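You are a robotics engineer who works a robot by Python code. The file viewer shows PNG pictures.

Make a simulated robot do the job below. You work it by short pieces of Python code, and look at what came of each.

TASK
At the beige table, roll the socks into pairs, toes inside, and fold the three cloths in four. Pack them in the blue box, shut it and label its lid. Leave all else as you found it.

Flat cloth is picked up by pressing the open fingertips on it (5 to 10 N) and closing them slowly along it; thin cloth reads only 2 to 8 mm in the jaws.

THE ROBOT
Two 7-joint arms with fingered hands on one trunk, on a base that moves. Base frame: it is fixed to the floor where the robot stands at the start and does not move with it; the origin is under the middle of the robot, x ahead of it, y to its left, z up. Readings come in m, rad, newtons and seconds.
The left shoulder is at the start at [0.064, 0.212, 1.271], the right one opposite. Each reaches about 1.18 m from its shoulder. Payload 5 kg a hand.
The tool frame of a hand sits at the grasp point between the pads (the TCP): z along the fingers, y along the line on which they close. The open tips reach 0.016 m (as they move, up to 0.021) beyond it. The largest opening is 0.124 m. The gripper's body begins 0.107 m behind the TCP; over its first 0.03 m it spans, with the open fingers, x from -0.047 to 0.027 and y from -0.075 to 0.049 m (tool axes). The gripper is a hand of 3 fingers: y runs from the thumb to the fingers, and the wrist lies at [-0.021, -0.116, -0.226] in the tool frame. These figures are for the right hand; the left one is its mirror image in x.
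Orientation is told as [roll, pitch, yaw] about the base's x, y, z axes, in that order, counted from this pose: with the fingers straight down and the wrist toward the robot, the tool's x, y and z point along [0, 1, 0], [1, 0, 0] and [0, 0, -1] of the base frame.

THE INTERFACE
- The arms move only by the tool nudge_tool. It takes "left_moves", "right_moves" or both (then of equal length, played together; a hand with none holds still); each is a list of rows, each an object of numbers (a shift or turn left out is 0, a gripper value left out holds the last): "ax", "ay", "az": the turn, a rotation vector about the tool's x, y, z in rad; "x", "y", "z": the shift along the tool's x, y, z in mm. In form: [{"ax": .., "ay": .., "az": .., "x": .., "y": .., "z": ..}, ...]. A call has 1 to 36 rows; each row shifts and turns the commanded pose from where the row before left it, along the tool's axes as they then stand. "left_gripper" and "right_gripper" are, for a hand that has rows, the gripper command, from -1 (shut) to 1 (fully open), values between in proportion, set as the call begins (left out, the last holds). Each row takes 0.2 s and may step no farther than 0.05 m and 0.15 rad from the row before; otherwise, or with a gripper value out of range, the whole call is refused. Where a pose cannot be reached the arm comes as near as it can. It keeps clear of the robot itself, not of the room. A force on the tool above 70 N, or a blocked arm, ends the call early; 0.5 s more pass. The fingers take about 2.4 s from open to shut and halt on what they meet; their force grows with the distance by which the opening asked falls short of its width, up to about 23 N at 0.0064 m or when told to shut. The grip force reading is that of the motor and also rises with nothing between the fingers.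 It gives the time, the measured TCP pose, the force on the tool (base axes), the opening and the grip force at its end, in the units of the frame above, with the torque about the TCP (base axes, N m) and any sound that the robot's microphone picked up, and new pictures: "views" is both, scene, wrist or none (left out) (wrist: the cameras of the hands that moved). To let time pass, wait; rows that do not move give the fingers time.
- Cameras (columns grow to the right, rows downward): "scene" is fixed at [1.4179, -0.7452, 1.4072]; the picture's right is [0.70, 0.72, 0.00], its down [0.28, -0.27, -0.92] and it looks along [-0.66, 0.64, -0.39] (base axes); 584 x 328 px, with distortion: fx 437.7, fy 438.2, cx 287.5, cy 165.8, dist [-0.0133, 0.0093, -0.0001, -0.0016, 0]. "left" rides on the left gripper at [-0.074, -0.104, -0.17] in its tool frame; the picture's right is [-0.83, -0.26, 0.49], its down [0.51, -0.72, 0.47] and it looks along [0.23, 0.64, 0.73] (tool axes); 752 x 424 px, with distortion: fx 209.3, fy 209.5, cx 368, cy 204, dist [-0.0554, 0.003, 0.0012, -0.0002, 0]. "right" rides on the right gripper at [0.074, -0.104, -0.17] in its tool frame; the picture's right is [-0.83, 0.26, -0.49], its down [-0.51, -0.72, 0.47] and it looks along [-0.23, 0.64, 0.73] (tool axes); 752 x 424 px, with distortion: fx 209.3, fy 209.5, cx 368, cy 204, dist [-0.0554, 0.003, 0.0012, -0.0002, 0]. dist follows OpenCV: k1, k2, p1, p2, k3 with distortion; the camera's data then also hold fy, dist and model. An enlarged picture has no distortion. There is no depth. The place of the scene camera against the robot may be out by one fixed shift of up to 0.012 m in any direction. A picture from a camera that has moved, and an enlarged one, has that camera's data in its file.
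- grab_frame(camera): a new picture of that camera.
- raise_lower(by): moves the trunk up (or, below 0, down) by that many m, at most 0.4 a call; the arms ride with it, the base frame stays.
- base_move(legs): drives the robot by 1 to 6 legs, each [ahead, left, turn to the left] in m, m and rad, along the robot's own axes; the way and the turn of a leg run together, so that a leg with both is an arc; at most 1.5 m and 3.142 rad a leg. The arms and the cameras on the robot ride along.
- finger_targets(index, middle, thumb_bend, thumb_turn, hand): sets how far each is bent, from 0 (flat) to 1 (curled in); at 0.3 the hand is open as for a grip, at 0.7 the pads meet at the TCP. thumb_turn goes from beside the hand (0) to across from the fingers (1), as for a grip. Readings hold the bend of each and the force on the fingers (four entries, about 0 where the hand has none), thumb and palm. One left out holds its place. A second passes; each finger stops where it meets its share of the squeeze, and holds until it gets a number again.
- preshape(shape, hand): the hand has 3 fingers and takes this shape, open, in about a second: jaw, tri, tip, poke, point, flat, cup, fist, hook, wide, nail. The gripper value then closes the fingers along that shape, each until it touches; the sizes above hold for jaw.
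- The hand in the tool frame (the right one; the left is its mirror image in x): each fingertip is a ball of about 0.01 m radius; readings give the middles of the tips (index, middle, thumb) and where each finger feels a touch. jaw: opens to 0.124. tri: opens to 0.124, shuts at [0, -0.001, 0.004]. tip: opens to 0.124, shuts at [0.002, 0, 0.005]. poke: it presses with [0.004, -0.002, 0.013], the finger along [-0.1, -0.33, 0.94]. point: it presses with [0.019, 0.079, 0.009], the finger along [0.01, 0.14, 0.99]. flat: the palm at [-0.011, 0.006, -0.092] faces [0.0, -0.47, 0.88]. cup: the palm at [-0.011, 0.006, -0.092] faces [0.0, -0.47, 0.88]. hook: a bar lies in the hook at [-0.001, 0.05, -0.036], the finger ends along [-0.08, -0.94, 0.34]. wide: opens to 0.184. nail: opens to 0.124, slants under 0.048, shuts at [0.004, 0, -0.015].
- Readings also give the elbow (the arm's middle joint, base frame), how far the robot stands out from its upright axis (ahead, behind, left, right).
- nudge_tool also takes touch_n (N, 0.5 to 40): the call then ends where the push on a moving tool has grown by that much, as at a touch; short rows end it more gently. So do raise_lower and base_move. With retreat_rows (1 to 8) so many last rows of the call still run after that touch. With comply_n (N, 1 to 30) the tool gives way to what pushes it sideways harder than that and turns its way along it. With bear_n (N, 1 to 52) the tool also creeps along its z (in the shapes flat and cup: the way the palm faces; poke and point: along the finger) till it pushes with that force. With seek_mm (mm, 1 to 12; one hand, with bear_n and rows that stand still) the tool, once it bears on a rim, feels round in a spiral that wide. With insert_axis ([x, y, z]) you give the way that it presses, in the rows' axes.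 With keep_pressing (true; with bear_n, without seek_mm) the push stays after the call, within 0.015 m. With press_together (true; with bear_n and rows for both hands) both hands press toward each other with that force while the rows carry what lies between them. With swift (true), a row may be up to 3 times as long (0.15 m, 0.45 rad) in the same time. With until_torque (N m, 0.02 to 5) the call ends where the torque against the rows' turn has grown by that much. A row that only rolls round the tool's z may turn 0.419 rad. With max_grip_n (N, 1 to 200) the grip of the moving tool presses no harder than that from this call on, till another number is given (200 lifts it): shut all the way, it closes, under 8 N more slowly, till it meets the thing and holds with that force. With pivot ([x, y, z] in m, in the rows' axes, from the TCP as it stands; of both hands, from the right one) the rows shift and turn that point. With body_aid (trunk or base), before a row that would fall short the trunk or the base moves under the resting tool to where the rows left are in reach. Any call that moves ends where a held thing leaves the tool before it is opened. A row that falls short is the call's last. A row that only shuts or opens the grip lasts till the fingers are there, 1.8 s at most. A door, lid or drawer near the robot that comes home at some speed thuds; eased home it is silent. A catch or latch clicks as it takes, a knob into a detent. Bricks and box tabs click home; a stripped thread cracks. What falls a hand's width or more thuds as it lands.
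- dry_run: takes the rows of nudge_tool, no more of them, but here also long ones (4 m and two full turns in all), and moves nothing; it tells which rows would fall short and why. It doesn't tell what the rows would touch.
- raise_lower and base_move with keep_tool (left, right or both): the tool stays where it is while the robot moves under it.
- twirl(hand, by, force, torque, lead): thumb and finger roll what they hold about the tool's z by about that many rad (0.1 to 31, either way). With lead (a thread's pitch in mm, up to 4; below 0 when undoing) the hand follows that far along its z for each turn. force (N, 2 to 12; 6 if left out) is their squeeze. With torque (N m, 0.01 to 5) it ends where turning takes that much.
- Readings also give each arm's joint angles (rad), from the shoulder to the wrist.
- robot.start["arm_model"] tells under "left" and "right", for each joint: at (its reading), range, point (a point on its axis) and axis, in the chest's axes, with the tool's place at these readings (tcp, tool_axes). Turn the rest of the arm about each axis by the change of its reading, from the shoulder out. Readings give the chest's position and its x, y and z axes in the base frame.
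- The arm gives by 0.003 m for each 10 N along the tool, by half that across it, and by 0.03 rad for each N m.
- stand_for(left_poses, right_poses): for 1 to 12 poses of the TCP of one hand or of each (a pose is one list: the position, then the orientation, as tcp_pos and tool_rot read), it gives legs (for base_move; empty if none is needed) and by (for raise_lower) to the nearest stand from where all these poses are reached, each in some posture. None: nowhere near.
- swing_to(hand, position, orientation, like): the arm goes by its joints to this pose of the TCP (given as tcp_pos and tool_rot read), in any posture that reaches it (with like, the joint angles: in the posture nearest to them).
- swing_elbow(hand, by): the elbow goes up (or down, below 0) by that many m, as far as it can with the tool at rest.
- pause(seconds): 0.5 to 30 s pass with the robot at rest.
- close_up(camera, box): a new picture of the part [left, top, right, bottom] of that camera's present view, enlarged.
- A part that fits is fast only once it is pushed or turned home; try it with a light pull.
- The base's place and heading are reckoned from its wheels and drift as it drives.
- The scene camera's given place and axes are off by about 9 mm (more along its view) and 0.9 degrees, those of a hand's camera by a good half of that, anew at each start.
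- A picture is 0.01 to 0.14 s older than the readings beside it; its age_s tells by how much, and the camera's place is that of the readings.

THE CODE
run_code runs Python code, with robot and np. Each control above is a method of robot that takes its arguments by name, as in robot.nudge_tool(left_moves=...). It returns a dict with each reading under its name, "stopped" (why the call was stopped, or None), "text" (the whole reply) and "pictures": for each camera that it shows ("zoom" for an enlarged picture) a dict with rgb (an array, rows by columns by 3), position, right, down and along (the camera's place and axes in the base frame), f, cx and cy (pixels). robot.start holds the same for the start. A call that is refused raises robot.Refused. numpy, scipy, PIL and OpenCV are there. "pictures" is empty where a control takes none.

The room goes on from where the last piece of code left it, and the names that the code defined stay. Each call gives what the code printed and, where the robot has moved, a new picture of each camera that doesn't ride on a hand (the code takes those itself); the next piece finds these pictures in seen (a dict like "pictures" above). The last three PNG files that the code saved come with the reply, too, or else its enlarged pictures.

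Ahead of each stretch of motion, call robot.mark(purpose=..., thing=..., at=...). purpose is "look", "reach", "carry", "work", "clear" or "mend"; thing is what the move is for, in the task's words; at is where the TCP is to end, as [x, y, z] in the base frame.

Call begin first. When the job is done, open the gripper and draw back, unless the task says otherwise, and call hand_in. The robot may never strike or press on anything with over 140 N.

Request:
begin()

```text
The code runs in /workdir/runs/start0.
t: 0.0
left_tcp_pos: [0.6759, 0.3616, 0.9177]
left_tool_rot: [0.0, -0.007, 0.005]
left_contact_force: [0.0, 0.0, 0.0]
left_ft_torque: [0.0, 0.0, 0.0]
left_gripper_width: 0.1236
left_gripper_force: 0.1
left_shape: jaw
left_bend: [0.3, 0.3, 0.3, 0.97]
left_finger forces: [0.0, 0.1, 0.0, 0.1, 0.1, 0.0]
left_fingertips: [[-0.0087, 0.0707, 0.0037], [0.016, 0.0706, 0.004], [0.0, -0.0723, 0.0018]]
left_joint angles: [0.695, 0.485, 0.073, 2.054, 0.475, -1.649, 0.164]
left_elbow: [0.2113, 0.4369, 0.8729]
right_tcp_pos: [0.7488, -0.3336, 0.9348]
right_tool_rot: [0.005, 0.005, -0.002]
right_contact_force: [0.0, 0.0, 0.0]
right_ft_torque: [0.0, 0.0, 0.0]
right_gripper_width: 0.1236
right_gripper_force: 0.0
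right_shape: jaw
right_bend: [0.3, 0.3, 0.3, 0.97]
right_finger forces: [0.0, 0.1, 0.0, 0.0, 0.1, 0.0]
right_fingertips: [[0.0083, 0.0706, 0.0047], [-0.0153, 0.0721, 0.0056], [0.0001, -0.0722, 0.002]]
right_joint angles: [0.874, 0.319, 0.061, 1.888, 0.33, -1.7, 0.047]
right_elbow: [0.2929, -0.364, 0.878]
trunk travel left (down, up): [-0.463, 0.101]
robot x, y, heading: [0.0025, -0.0005, 0.003]
stands out: [0.85, 0.26, 0.52, 0.44]
chest position: [0.0459, -0.0001, 1.2788]
chest axes: [[0.9108, 0.0, -0.4128], [0.0, 1.0, 0.0], [0.4128, 0.0, 0.9108]]
at 0 s; pictures: scene
```

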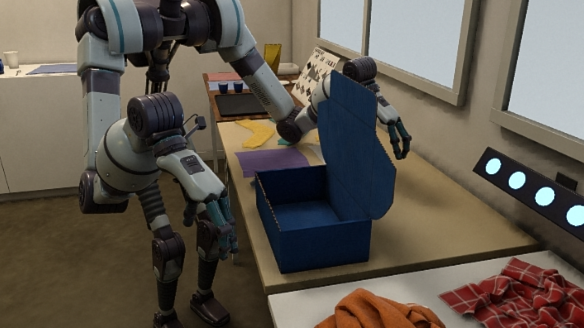

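```python
import numpy as np, cv2, json
from PIL import Image
print(robot.start.keys())
print(robot.start['arm_model'])
P={}
for c in ['scene','left','right']:
    r=robot.grab_frame(camera=c)
    p=r['pictures'][c]; P[c]=p
    print(c,{k:v for k,v in p.items() if k!='rgb'})
    Image.fromarray(p['rgb']).resize((p['rgb'].shape[1]*2,p['rgb'].shape[0]*2),Image.LANCZOS).save(f'{c}.png')
```

```text
dict_keys(['stopped', 'text', 't', 'left_tcp_pos', 'left_tool_rot', 'left_contact_force', 'left_ft_torque', 'left_gripper_width', 'left_gripper_force', 'left_shape', 'left_bend', 'left_finger forces', 'left_fingertips', 'left_joint angles', 'left_elbow', 'right_tcp_pos', 'right_tool_rot', 'right_contact_force', 'right_ft_torque', 'right_gripper_width', 'right_gripper_force', 'right_shape', 'right_bend', 'right_finger forces', 'right_fingertips', 'right_joint angles', 'right_elbow', 'trunk travel left (down, up)', 'robot x, y, heading', 'stands out', 'chest position', 'chest axes', 'pictures', 'arm_model'])
{'left': {'at': [0.69499, 0.4852, 0.07243, 2.05338, 0.4749, -1.64986, 0.16406], 'range': [[-1.15192, 2.96706], [-0.40143, 2.56563], [-2.56563, 2.56563], [0.03491, 2.51327], [-2.86234, 2.86234], [-2.00713, 2.00713], [-3.00197, 3.00197]], 'point': [[0.02, 0.1279, 0.0], [0.02, 0.2117, 0.0], [0.1013, 0.2787, -0.0975], [0.3177, 0.4372, -0.3011], [0.4042, 0.4305, -0.1839], [0.5232, 0.3825, 0.0876], [0.5717, 0.3827, 0.0615]], 'axis': [[0.0, -1.0, 0.0], [0.768, 0.0, 0.6404], [-0.5665, -0.4665, 0.6793], [0.3536, -0.8822, -0.3109], [-0.3965, 0.1598, -0.904], [-0.0729, -0.9871, -0.1424], [-0.881, -0.0032, 0.4731]], 'slides': [False, False, False, False, False, False, False], 'tcp': [0.7229, 0.3618, -0.0687], 'tool_axes': [[-0.0044, 1.0, -0.0015], [0.908, 0.0046, 0.4189], [0.4189, 0.0005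, -0.908]]}, 'right': {'at': [0.87476, 0.31887, 0.06091, 1.88897, 0.33039, -1.70047, 0.04782], 'range': [[-1.15192, 2.96706], [-0.40143, 2.56563], [-2.56563, 2.56563], [0.03491, 2.51327], [-2.86234, 2.86234], [-2.00713, 2.00713], [-3.00197, 3.00197]], 'point': [[0.02, -0.128, 0.0], [0.02, -0.2117, 0.0], [0.1246, -0.2567, -0.0874], [0.3911, -0.3638, -0.2633], [0.4747, -0.369, -0.144], [0.5846, -0.3561, 0.1352], [0.6327, -0.3559, 0.1086]], 'axis': [[0.0, -1.0, 0.0], [-0.6412, 0.0, -0.7674], [0.7287, -0.3135, -0.6088], [-0.2792, -0.9478, 0.1539], [0.3659, 0.0431, 0.9296], [0.0239, -0.999, 0.0369], [0.8752, 0.0031, -0.4837]], 'slides': [False, False, False, False, False, False, False], 'tcp': [0.7822, -0.3338, -0.0234], 'tool_axes': [[-0.0008, 1.0, 0.0049], [0.913, -0.0013, 0.4079], [0.4079, 0.0048, -0.913]]}}
scene {'position': array([ 1.4179, -0.7452,  1.4072]), 'right': array([0.6988, 0.7153, 0.    ]), 'down': array([ 0.2754, -0.269 , -0.9229]), 'along': array([-0.6602,  0.6449, -0.385 ]), 'f': 437.7, 'cx': 287.5, 'cy': 165.8, 'fy': 438.2, 'dist': array([-0.0133,  0.0093, -0.0001, -0.0016,  0.    ]), 'model': 'radial', 'age_s': 0.045}
left {'position': array([0.5709, 0.2874, 1.0864]), 'right': array([-0.2556, -0.8311, -0.4941]), 'down': array([-0.7214,  0.5041, -0.4748]), 'along': array([ 0.6436,  0.235 , -0.7284]), 'f': 209.3, 'cx': 368.0, 'cy': 204.0, 'fy': 209.5, 'dist': array([-0.0554,  0.003 ,  0.0012, -0.0002,  0.    ]), 'model': 'radial', 'age_s': 0.03}
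right {'position': array([ 0.646 , -0.2594,  1.1072]), 'right': array([ 0.2641, -0.8327,  0.4868]), 'down': array([-0.7256, -0.504 , -0.4684]), 'along': array([ 0.6354, -0.2295, -0.7373]), 'f': 209.3, 'cx': 368.0, 'cy': 204.0, 'fy': 209.5, 'dist': array([-0.0554,  0.003 ,  0.0012, -0.0002,  0.    ]), 'model': 'radial', 'age_s': 0.028}
at 0 s; pictures: scene.png, left.png, right.png
```

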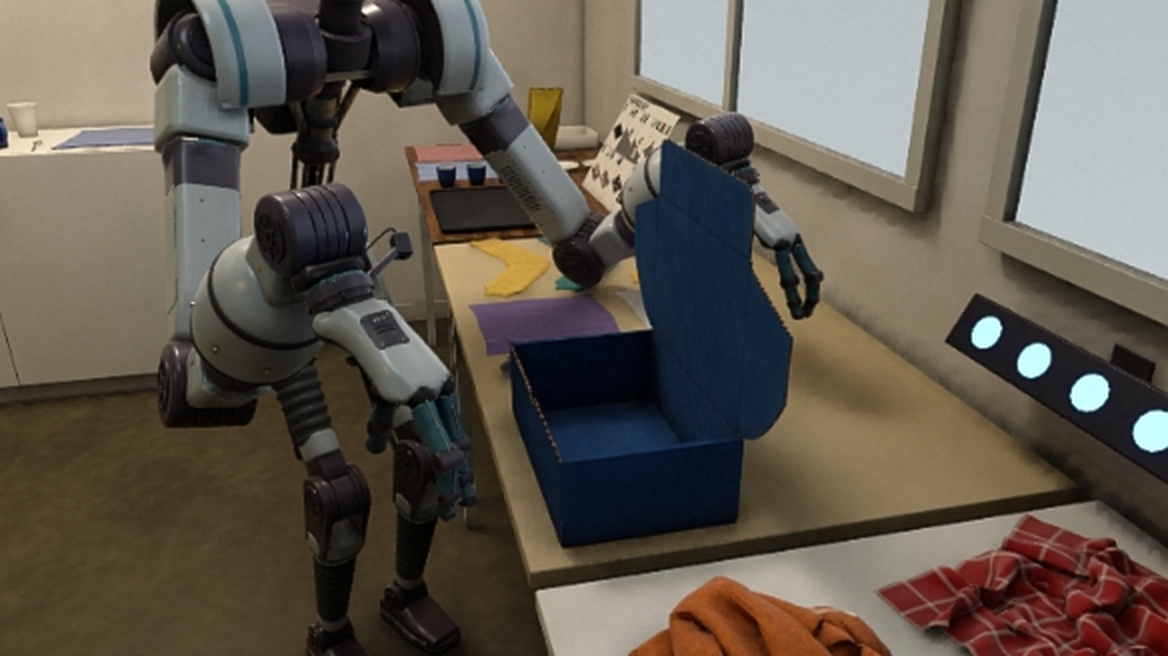

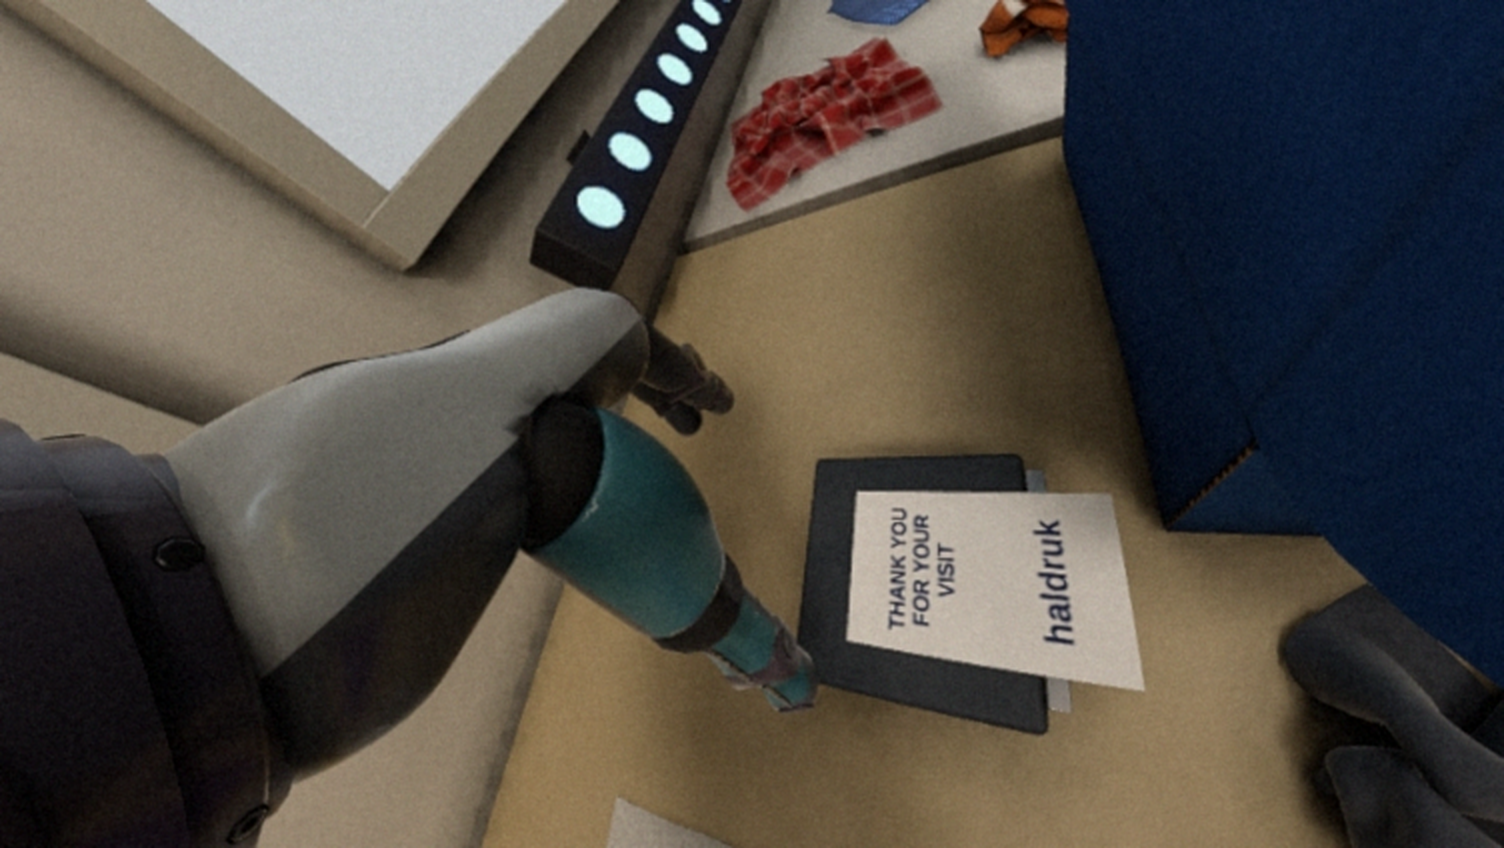

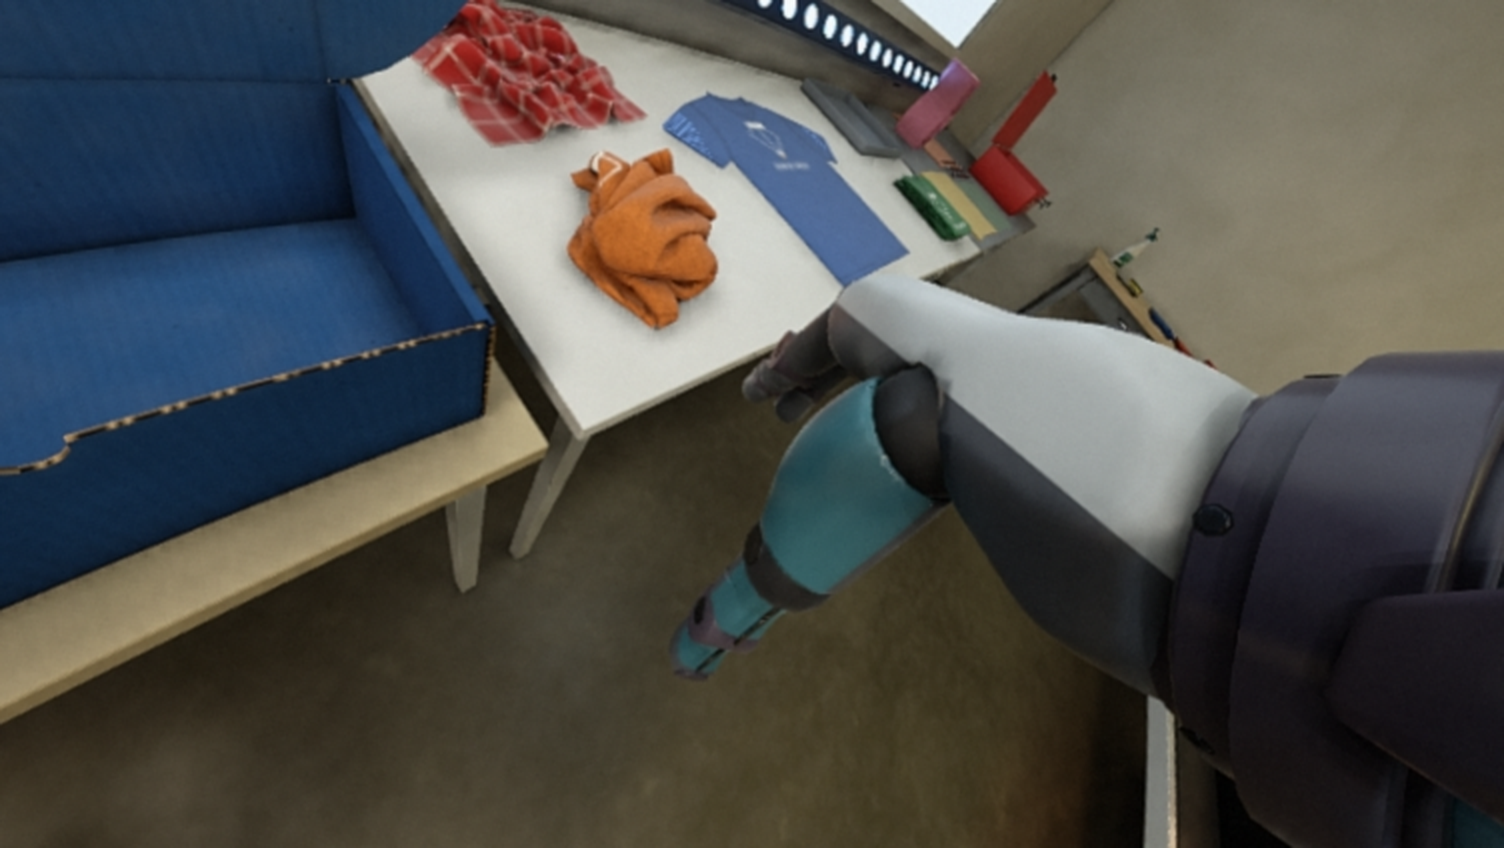

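```python
def zoom(cam,box,name=None,scale=None):
    r=robot.close_up(camera=cam,box=box)
    p=r['pictures']['zoom']
    if name:
        im=Image.fromarray(p['rgb'])
        if scale: im=im.resize((int(im.width*scale),int(im.height*scale)),Image.LANCZOS)
        im.save(name)
    return p
z1=zoom('scene',[200,100,340,200],'z1.png')
print(z1['rgb'].shape,{k:v for k,v in z1.items() if k!='rgb'})
z2=zoom('scene',[230,60,430,290],'z2.png')
z3=zoom('scene',[190,30,350,130],'z3.png')
```

```text
(327, 584, 3) {'position': array([ 1.4179, -0.7452,  1.4072]), 'right': array([0.6988, 0.7153, 0.    ]), 'down': array([ 0.2754, -0.269 , -0.9229]), 'along': array([-0.6602,  0.6449, -0.385 ]), 'f': 1432.6, 'cx': 349.1, 'cy': 215.3, 'age_s': 0.045}
at 0 s; pictures: z1.png, z2.png, z3.png
```

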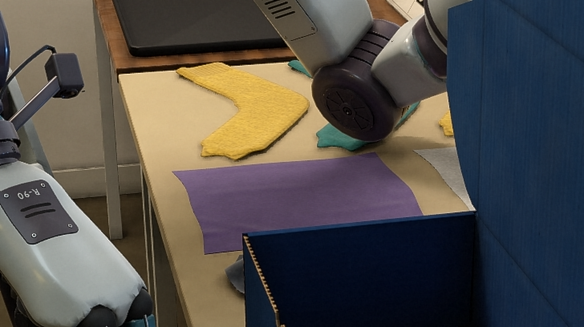

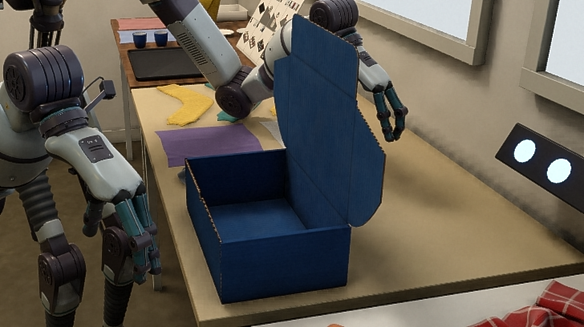

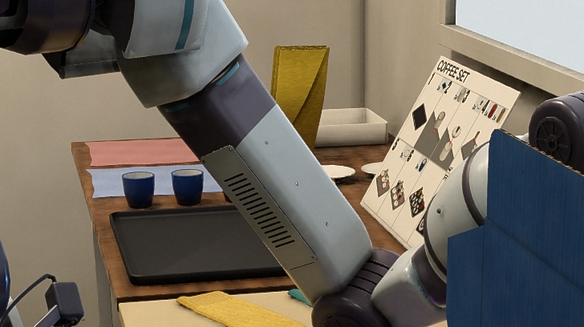

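```python
def ray(p,u,v):
    fx=p['f']; fy=p.get('fy',fx)
    if 'dist' in p and p['dist'] is not None:
        K=np.array([[fx,0,p['cx']],[0,fy,p['cy']],[0,0,1.]])
        xy=cv2.undistortPointsIter(np.array([[[u,v]]],float),K,np.array(p['dist'],float),None,None,(cv2.TERM_CRITERIA_COUNT|cv2.TERM_CRITERIA_EPS,100,1e-9))[0,0]
    else: xy=((u-p['cx'])/fx,(v-p['cy'])/fy)
    d=xy[0]*np.array(p['right'])+xy[1]*np.array(p['down'])+np.array(p['along'])
    return np.array(p['position']),d/np.linalg.norm(d)
def onz(p,u,v,z):
    o,d=ray(p,u,v); return o+d*(z-o[2])/d[2]
def tri(*obs):
    A=np.zeros((3,3));b=np.zeros(3);rs=[]
    for p,u,v in obs:
        o,d=ray(p,u,v); M=np.eye(3)-np.outer(d,d);A+=M;b+=M@o;rs.append((o,M))
    x=np.linalg.solve(A,b)
    return x,[round(float(np.linalg.norm(M@(x-o))),4) for o,M in rs]
def proj(p,X):
    X=np.atleast_2d(np.array(X,float))-np.array(p['position'])
    z=X@np.array(p['along']);x=X@np.array(p['right'])/z;y=X@np.array(p['down'])/z
    if 'dist' in p and p['dist'] is not None:
        k1,k2,p1,p2,k3=p['dist'];r2=x*x+y*y;f=1+k1*r2+k2*r2*r2+k3*r2**3
        x,y=x*f+2*p1*x*y+p2*(r2+2*x*x),y*f+p1*(r2+2*y*y)+2*p2*x*y
    out=np.stack([p['cx']+p['f']*x,p['cy']+p.get('fy',p['f'])*y],-1)
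    out[z<=0.01]=-1e4
    return out
np.set_printoptions(precision=4,suppress=True,linewidth=160)
S,L,R=P['scene'],P['left'],P['right']
print('table corner',tri((S,264.5,287),(R,274,223.5)))
print('box front right top',tri((S,280,231),(R,245,162)))
print('box front right bottom',tri((S,281,273),(R,242,207)))
print('box back right top',tri((S,371,220),(R,170,41)))
print('table far right',tri((S,539,243),(L,341,126)))
for n,(u,v) in dict(nearleft=(217,123),purple1=(234.5,151.5),purple2=(296,146.5),purple3=(243.5,178),yel=(236,121),yel2=(245,147),boxfl=(256,203)).items():
    print(n,onz(S,u,v,0.75))
```

```text
table corner (array([ 0.7995, -0.2207,  0.7699]), [0.0052, 0.0052])
box front right top (array([ 0.7952, -0.1667,  0.8903]), [0.0057, 0.0057])
box front right bottom (array([ 0.796 , -0.1665,  0.7772]), [0.0063, 0.0063])
box back right top (array([0.9075, 0.0275, 0.8869]), [0.0039, 0.0039])
table far right (array([1.1815, 0.3901, 0.782 ]), [0.0085, 0.0085])
nearleft [-0.3642  0.494   0.75  ]
purple1 [0.022 0.305 0.75 ]
purple2 [0.1606 0.5347 0.75  ]
purple3 [0.2613 0.1598 0.75  ]
yel [-0.3244  0.5849  0.75  ]
yel2 [0.0102 0.3717 0.75  ]
boxfl [0.4433 0.0641 0.75  ]
at 0 s; pictures: none, as the robot has not moved
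```

```python
th=np.radians(58); U=np.array([np.cos(th),np.sin(th),0]); V=np.array([-np.sin(th),np.cos(th),0]); Z=np.array([0,0,1.])
def W(u,v,z): return U*u+V*v+Z*z
def T(p): p=np.array(p); return np.array([p@U,p@V,p[2]])
print(T([0.7995,-0.2207,0.77]),T([1.1815,0.39,0.78]),T(onz(S,217,123,0.775)))
def ortho(p,z,ur,vr,res=0.001,grid=0.05,name=None,gain=1.0,marks=None):
    us=np.arange(ur[1],ur[0],-res); vs=np.arange(vr[1],vr[0],-res)
    vv,uu=np.meshgrid(vs,us)
    X=uu.reshape(-1,1)*U+vv.reshape(-1,1)*V+z*Z
    px=proj(p,X)
    Xc=X-np.array(p['position']); zc=Xc@np.array(p['along']); rr=np.linalg.norm(Xc,axis=1)
    px[zc/rr<0.35]=-1e4
    px=px.astype(np.float32)
    im=cv2.remap(p['rgb'],px[:,0].reshape(uu.shape),px[:,1].reshape(uu.shape),cv2.INTER_CUBIC)
    im=np.clip(im.astype(float)*gain,0,255).astype(np.uint8)
    if grid:
        ov=im.copy()
        for g in np.arange(np.ceil(ur[0]/grid)*grid,ur[1],grid):
            y=int(round((ur[1]-g)/res)); cv2.line(ov,(0,y),(im.shape[1],y),(255,255,255),1)
        for g in np.arange(np.ceil(vr[0]/grid)*grid,vr[1],grid):
            x=int(round((vr[1]-g)/res)); cv2.line(ov,(x,0),(x,im.shape[0]),(255,255,255),1)
        im=cv2.addWeighted(im,0.75,ov,0.25,0)
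        for g in np.arange(np.ceil(ur[0]/grid)*grid,ur[1],grid):
            y=int(round((ur[1]-g)/res)); cv2.putText(im,f'{g:.2f}',(2,y-2),cv2.FONT_HERSHEY_SIMPLEX,0.4,(255,0,0),1,cv2.LINE_AA)
        for g in np.arange(np.ceil(vr[0]/grid)*grid,vr[1],grid):
            x=int(round((vr[1]-g)/res)); cv2.putText(im,f'{g:.2f}',(x+2,12),cv2.FONT_HERSHEY_SIMPLEX,0.4,(255,0,0),1,cv2.LINE_AA)
    if marks is not None:
        for m in marks:
            cv2.drawMarker(im,(int(round((vr[1]-m[1])/res)),int(round((ur[1]-m[0])/res))),(255,0,255),cv2.MARKER_CROSS,10,1)
    if name: Image.fromarray(im).save(name)
    return im
ortho(S,0.775,(0.15,1.0),(-0.85,0.6),0.0011,0.1,'o1.png')
ortho(L,0.775,(0.15,1.0),(-0.85,0.6),0.0011,0.1,'o2.png',1.5)
z=zoom('left',[380,200,752,424],'z1.png',1.5)
```

```text
[ 0.2365 -0.795   0.77  ] [ 0.9568 -0.7953  0.78  ] [0.2219 0.4882 0.775 ]
at 0 s; pictures: o1.png, o2.png, z1.png
```

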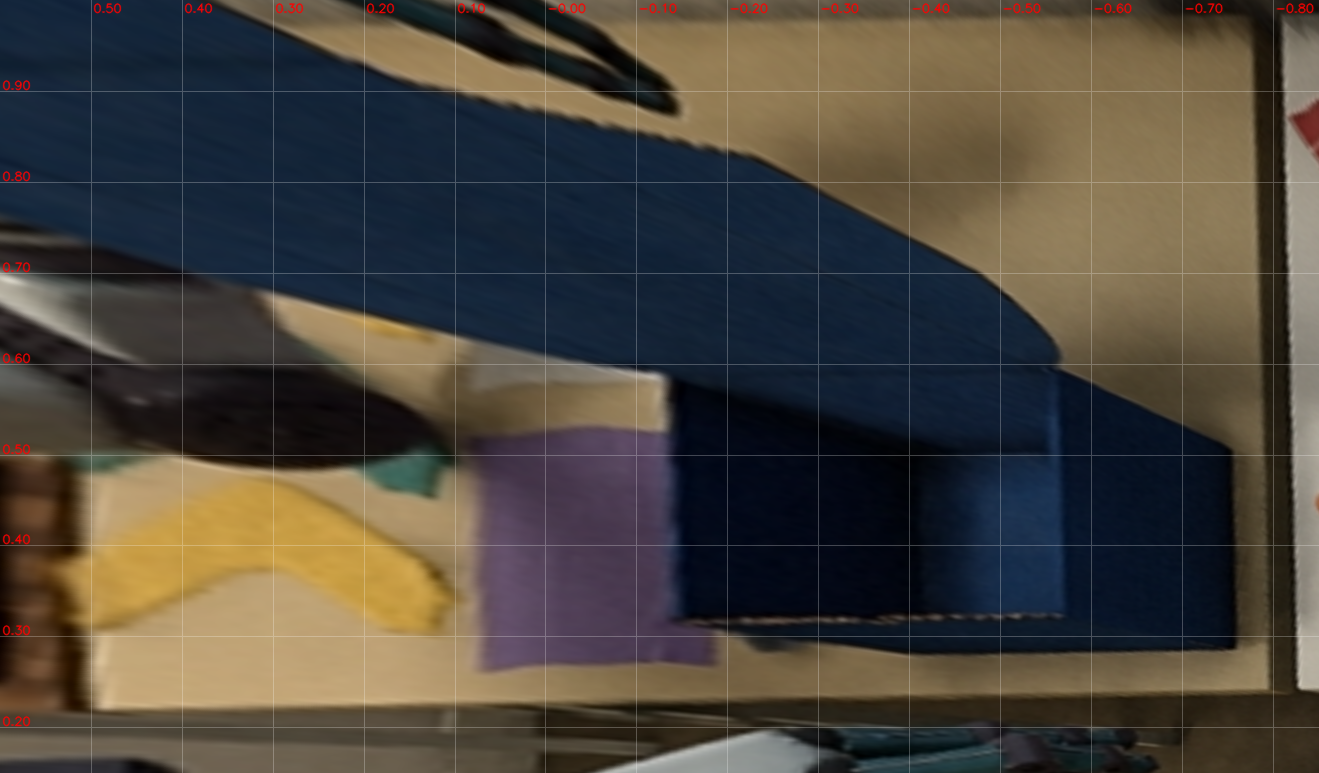

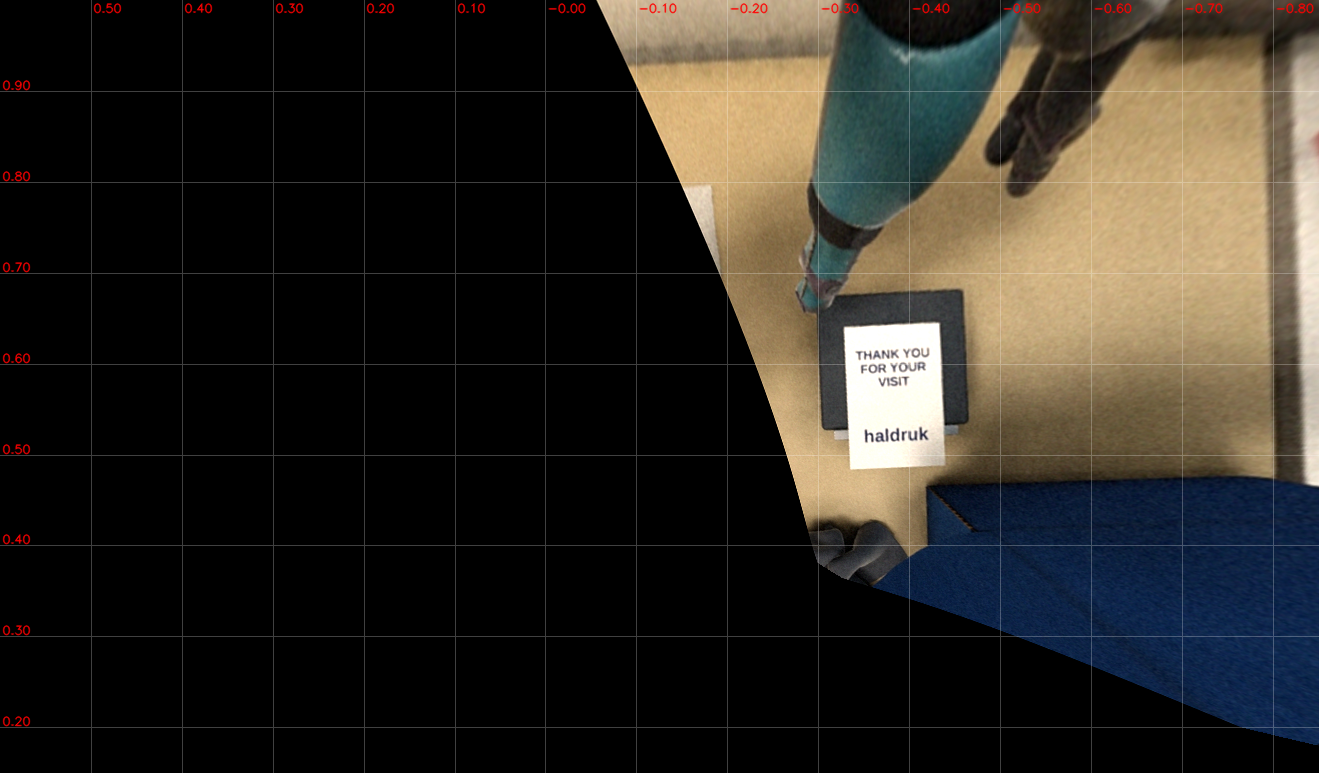

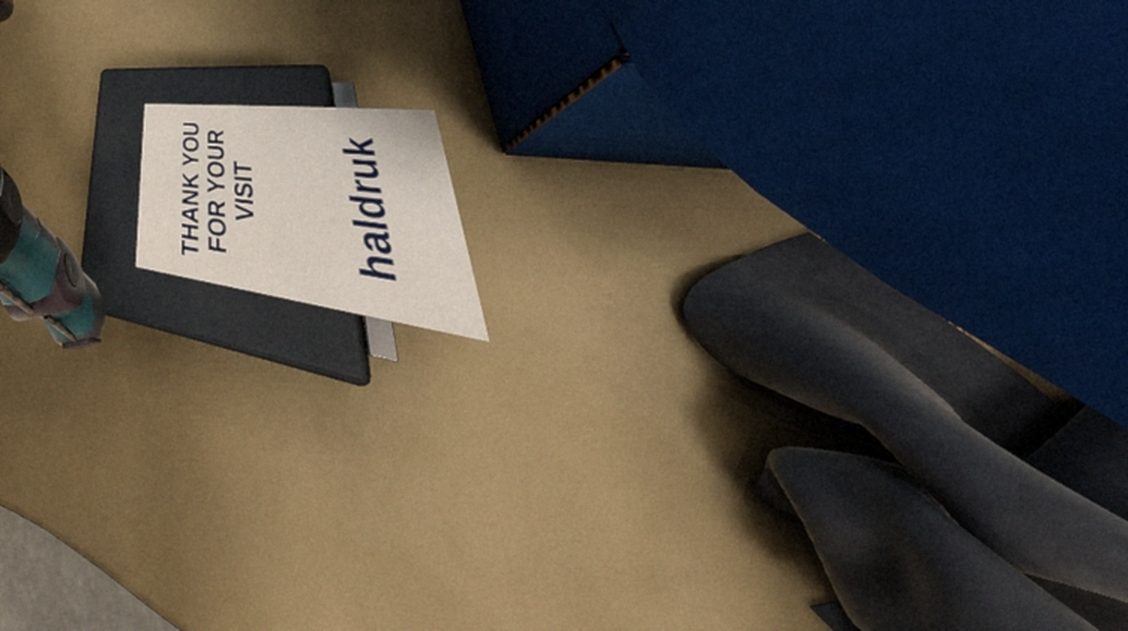

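```python
from scipy.spatial.transform import Rotation as Rot, Slerp
R0=np.array([[0,1,0],[1,0,0],[0,0,-1.]]).T
def Rm(rpy): return Rot.from_euler('xyz',rpy).as_matrix()@R0
def rpy_of(Rt): return Rot.from_matrix(Rt@R0.T).as_euler('xyz')
ST=dict(robot.start)
def upd(r):
    for k,v in r.items():
        if k not in('pictures','text'): ST[k]=v
    return r
def pose(h): return np.array(ST[h+'_tcp_pos'],float),Rm(ST[h+'_tool_rot'])
AM=robot.start['arm_model']
def fk(h,q):
    m=AM[h]; Rr=np.eye(3); t=np.zeros(3); pts=[];axs=[]
    for i in range(7):
        a=np.array(m['axis'][i]);a=a/np.linalg.norm(a);p=np.array(m['point'][i])
        pts.append(Rr@p+t);axs.append(Rr@a)
        Ri=Rot.from_rotvec(a*(q[i]-m['at'][i])).as_matrix()
        t=Rr@(p-Ri@p)+t; Rr=Rr@Ri
    return Rr@np.array(m['tcp'])+t, Rr@np.array(m['tool_axes']).T, np.array(pts),np.array(axs)
def chest(): return np.array(ST['chest position']),np.array(ST['chest axes']).T
for h in ['left','right']:
    p,Rr,pts,_=fk(h,ST[h+'_joint angles']); c,C=chest()
    print(h,C@p+c,rpy_of(C@Rr)); print((C@pts.T).T+c)
print(robot.start['text'][:300])
# lid geometry
for n,obs in dict(hingeL=[(S,326,165),(L,627,222)],baseBL=[(L,584,263)]).items():
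    print(n, T(tri(*obs)[0]) if len(obs)>1 else T(onz(*obs[0],0.775)))
# lid plane u~0.49
def onu(p,a,b,u):
    o,d=ray(p,a,b); return o+d*(u-o@U)/(d@U)
for n,(a,b) in dict(topL=(332,71),topR=(374,92),flapL=(318,102),flapR=(395,170),flapRb=(385,217),creaseR=(376,132),creaseL=(330,100)).items(): print(n,T(onu(S,a,b,0.50)))
```

```text
left [0.6761 0.3617 0.9183] [ 0.0001 -0.0084  0.0046]
[[0.0641 0.1278 1.2705]
 [0.0641 0.2116 1.2705]
 [0.0979 0.2786 1.1482]
 [0.211  0.437  0.8734]
 [0.3381 0.4304 0.9445]
 [0.5584 0.3824 1.1429]
 [0.5919 0.3826 1.0991]]
right [ 0.7486 -0.3343  0.9337] [ 0.0041  0.0065 -0.0013]
[[ 0.0641 -0.1281  1.2705]
 [ 0.0641 -0.2118  1.2705]
 [ 0.1232 -0.2568  1.1477]
 [ 0.2931 -0.364   0.8774]
 [ 0.4186 -0.3692  0.9513]
 [ 0.6343 -0.3564  1.1599]
 [ 0.6671 -0.3562  1.1158]]
t: 0.0
left_tcp_pos: [0.6759, 0.3616, 0.9177]
left_tool_rot: [0.0, -0.007, 0.005]
left_contact_force: [0.0, 0.0, 0.0]
left_ft_torque: [0.0, 0.0, 0.0]
left_gripper_width: 0.1236
left_gripper_force: 0.1
left_shape: jaw
left_bend: [0.3, 0.3, 0.3, 0.97]
left_finger forces: [0.0, 0.1, 0.0, 0.1, 0.1, 0.0]
hingeL [ 0.4829 -0.4186  0.901 ]
baseBL [ 0.4637 -0.4208  0.775 ]
topL [ 0.5    -0.4335  1.1831]
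topR [ 0.5    -0.7288  1.1913]
flapL [ 0.5    -0.3045  1.0632]
flapR [ 0.5    -0.8605  1.0639]
flapRb [ 0.5    -0.8371  0.9445]
creaseR [ 0.5    -0.7556  1.1096]
creaseL [ 0.5    -0.4252  1.0992]
at 0 s; pictures: none, as the robot has not moved
```

```python
def show(r,hs=('left','right')):
    s=f"t={r.get('t')} stopped={r.get('stopped')}"
    for h in hs:
        if h+'_tcp_pos' in r:
            s+=f"\n {h}: T={T(r[h+'_tcp_pos'])} rot={np.array(r[h+'_tool_rot'])} F={T(r[h+'_contact_force']).round(1)} w={r[h+'_gripper_width']} gf={r[h+'_gripper_force']} ff={r[h+'_finger forces']} elb={T(r[h+'_elbow']).round(3)}"
    print(s)
def grab(c): return robot.grab_frame(camera=c)['pictures'][c]
def save(p,name,s=2,gain=1.0):
    im=np.clip(p['rgb'].astype(float)*gain,0,255).astype(np.uint8)
    Image.fromarray(im).resize((int(im.shape[1]*s),int(im.shape[0]*s)),Image.LANCZOS).save(name)
robot.mark(purpose='reach',thing='socks',at=[0.30,0.36,1.02])
r=upd(robot.raise_lower(by=0.1)); show(r)
L1=grab('left');R1=grab('right')
r=upd(robot.base_move(legs=[[-0.45,0,0]])); show(r); print(r['text'])
L2=grab('left');R2=grab('right')
save(L2,'l.png',2,1.3);save(R2,'r.png')
```

```text
t=1.8 stopped=None
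 left: T=[ 0.6651 -0.3812  1.0148] rot=[ 0.002 -0.005  0.004] F=[-0.2 -0.   0.2] w=0.1236 gf=0.1 ff=[0.0, 0.0, 0.1, 0.0, 0.1, 0.0] elb=[0.494 0.09  1.014]
 right: T=[ 0.1136 -0.8117  1.0321] rot=[ 0.005  0.009 -0.002] F=[0.2 0.1 1.1] w=0.1236 gf=0.1 ff=[0.0, 0.0, 0.0, 0.1, 0.0, 0.0] elb=[-0.195 -0.433  1.018]
t=5.2 stopped=None
 left: T=[0.422  0.0106 1.0173] rot=[ 0.002 -0.009  0.007] F=[0.  0.1 0.2] w=0.1236 gf=0.0 ff=[0.1, 0.0, 0.0, 0.0, 0.0, 0.0] elb=[0.25  0.481 1.015]
 right: T=[-0.128  -0.4218  1.0339] rot=[0.005 0.009 0.002] F=[0. 0. 0.] w=0.1236 gf=0.1 ff=[0.0, 0.1, 0.0, 0.1, 0.0, 0.0] elb=[-0.437 -0.044  1.019]
t: 5.2
left_tcp_pos: [0.2146, 0.3635, 1.0173]
left_tool_rot: [0.002, -0.009, 0.007]
left_contact_force: [-0.1, 0.1, 0.2]
left_ft_torque: [0.0, 0.0, 0.0]
left_gripper_width: 0.1236
left_gripper_force: 0.0
left_shape: jaw
left_bend: [0.3, 0.3, 0.3, 0.97]
left_finger forces: [0.1, 0.0, 0.0, 0.0, 0.0, 0.0]
left_fingertips: [[-0.0087, 0.0707, 0.0037], [0.0166, 0.072, 0.0043], [0.0, -0.0723, 0.0018]]
left_joint angles: [0.499, 0.569, -0.073, 1.897, 0.517, -1.538, 0.236]
left_elbow: [-0.2751, 0.467, 1.0151]
right_tcp_pos: [0.2899, -0.3321, 1.0339]
right_tool_rot: [0.005, 0.009, 0.002]
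right_contact_force: [0.0, 0.0, 0.0]
right_ft_torque: [0.0, -0.01, -0.02]
right_gripper_width: 0.1236
right_gripper_force: 0.1
right_shape: jaw
right_bend: [0.3, 0.3, 0.3, 0.97]
right_finger forces: [0.0, 0.1, 0.0, 0.1, 0.0, 0.0]
right_fingertips: [[0.0083, 0.0706, 0.0047], [-0.0153, 0.0721, 0.0056], [0.0001, -0.0722, 0.002]]
right_joint angles: [0.67, 0.396, -0.068, 1.712, 0.391, -1.585, 0.122]
right_elbow: [-0.1941, -0.3941, 1.0193]
trunk travel left (down, up): [-0.562, 0.001]
robot x, y, heading: [-0.4641, -0.0009, 0.001]
stands out: [0.85, 0.26, 0.55, 0.47]
chest position: [-0.4756, -0.0005, 1.3806]
chest axes: [[0.9925, 0.0031, -0.1222], [-0.0031, 1.0, 0.0], [0.1222, 0.0004, 0.9925]]
at 5 s; pictures: scene, l.png, r.png
```

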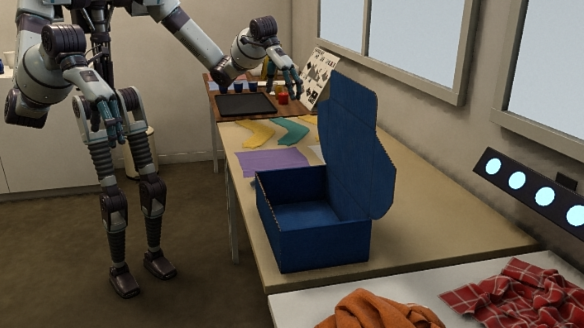

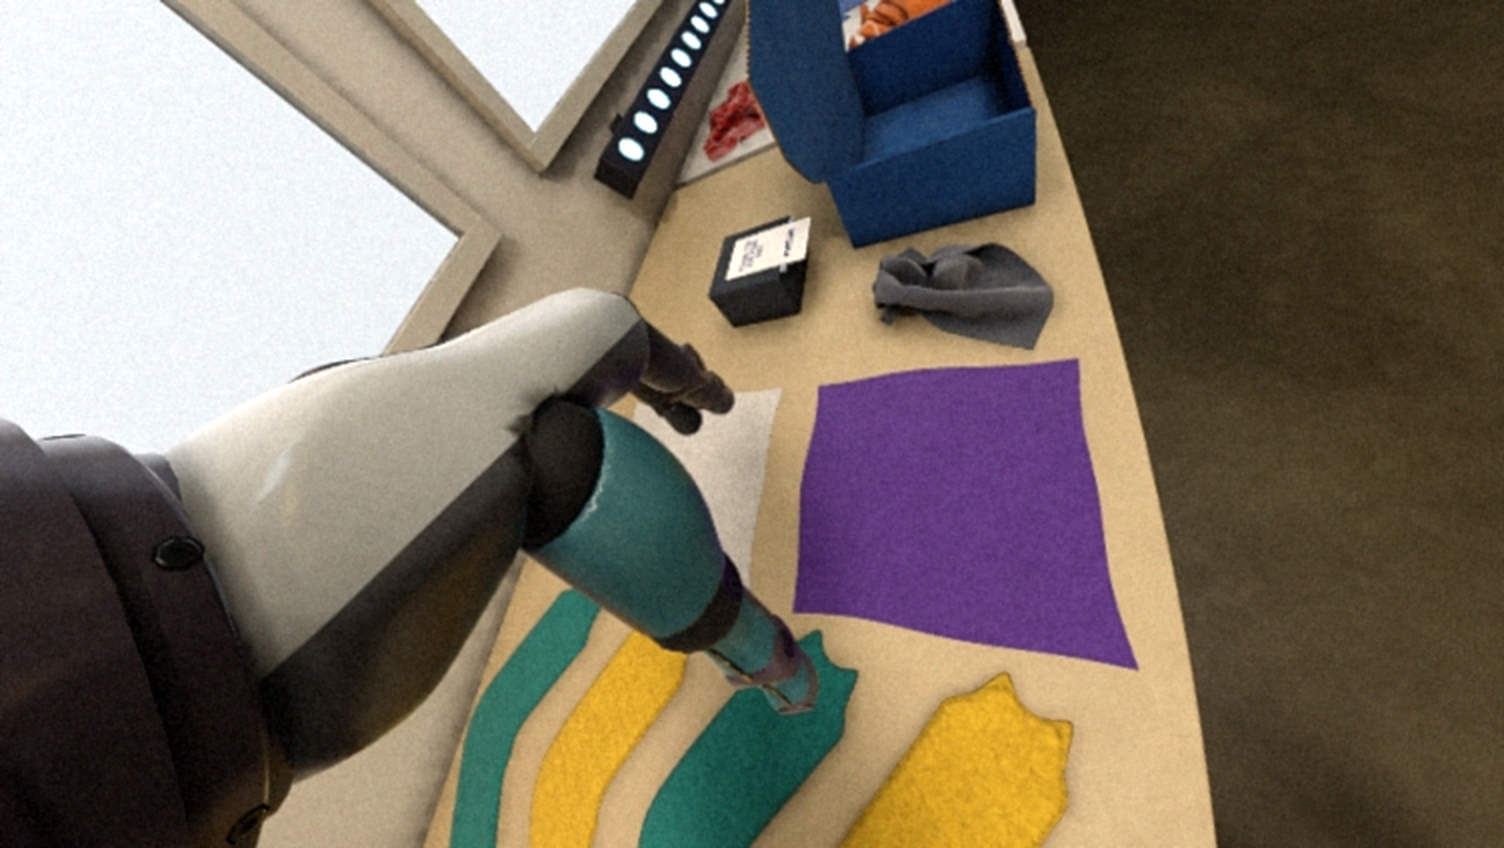

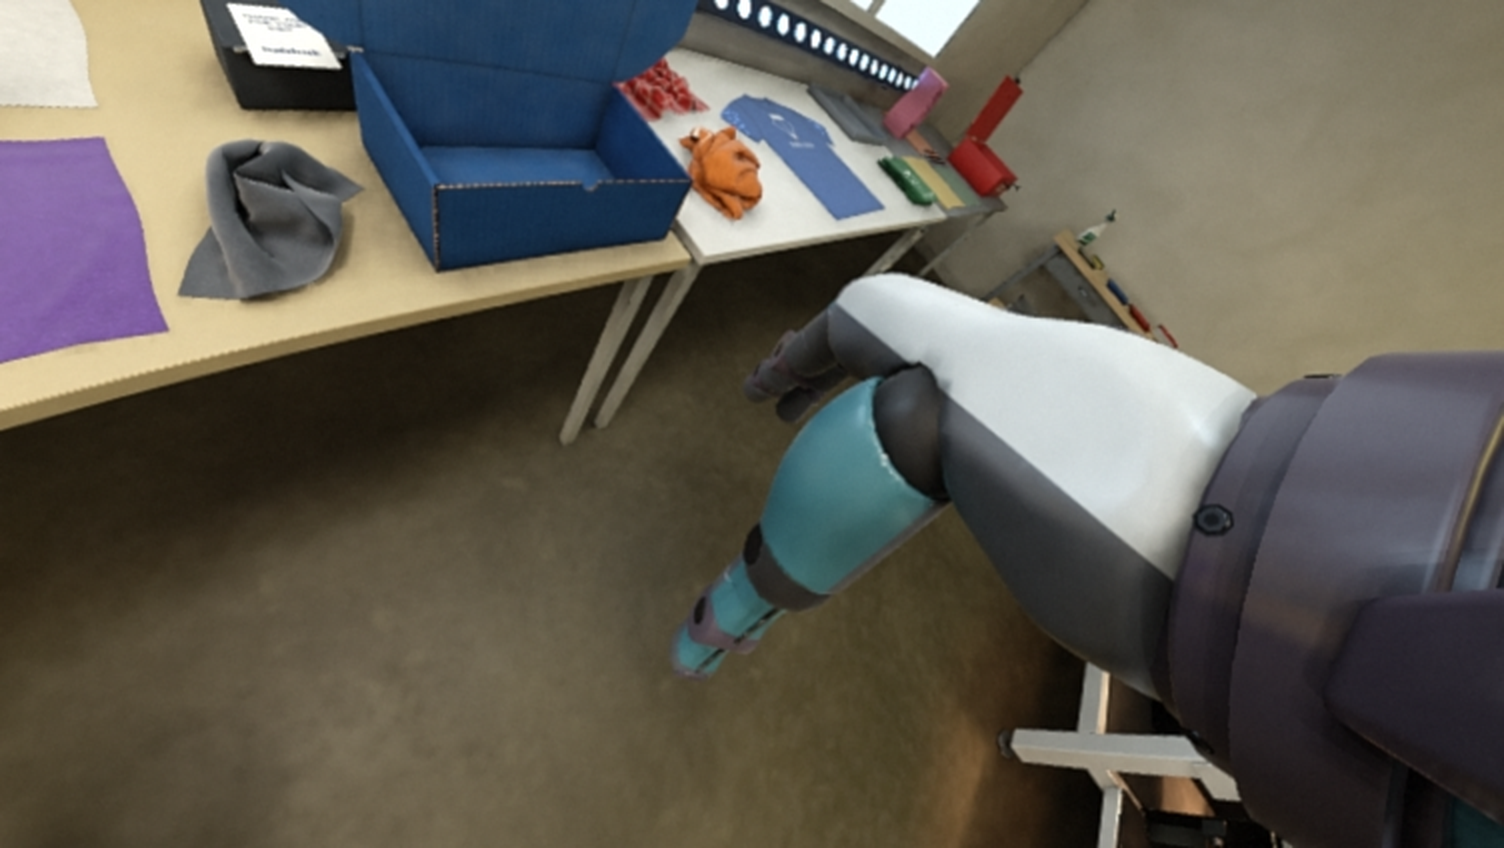

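```python
ortho(L2,0.775,(0.15,1.0),(-0.85,0.6),0.0011,0.1,'o1.png',1.3)
ortho(R2,0.775,(0.15,1.0),(-0.85,0.6),0.0011,0.1,'o2.png',1.0)
z=zoom('scene',[205,70,345,185],'z1.png',2)
for n,obs in dict(pur_nr=[(L2,539,179.5),(R2,84,165)],pur_fr=[(L2,410,193),(R2,52,69)],wh_nr=[(L2,390,194.5),(R2,49,53)],box_fl_bot=[(L2,517,102),(R2,220,135)],box_fl_top=[(L2,518,55),(R2,217,93)],grey_c=[(L2,516,174),(R2,89,147)],label_nl=[(L2,403,130),(R2,127,32)],label_nr=[(L2,406,109),(R2,170,34)]).items():
    x,e=tri(*obs); print(n,T(x),e)
```

```text
pur_nr [ 0.2387 -0.206   0.7851] [0.0015, 0.0015]
pur_fr [ 0.4902 -0.1984  0.7818] [0.0005, 0.0005]
wh_nr [ 0.5448 -0.1991  0.7801] [0.0001, 0.0001]
box_fl_bot [ 0.2539 -0.4242  0.7876] [0.0004, 0.0004]
box_fl_top [ 0.2518 -0.4215  0.9003] [0.0009, 0.0009]
grey_c [ 0.2733 -0.2201  0.7875] [0.0003, 0.0003]
label_nl [ 0.5    -0.3357  0.8557] [0.001, 0.001]
label_nr [ 0.5025 -0.4117  0.8573] [0.0017, 0.0017]
at 5 s; pictures: o1.png, o2.png, z1.png
```

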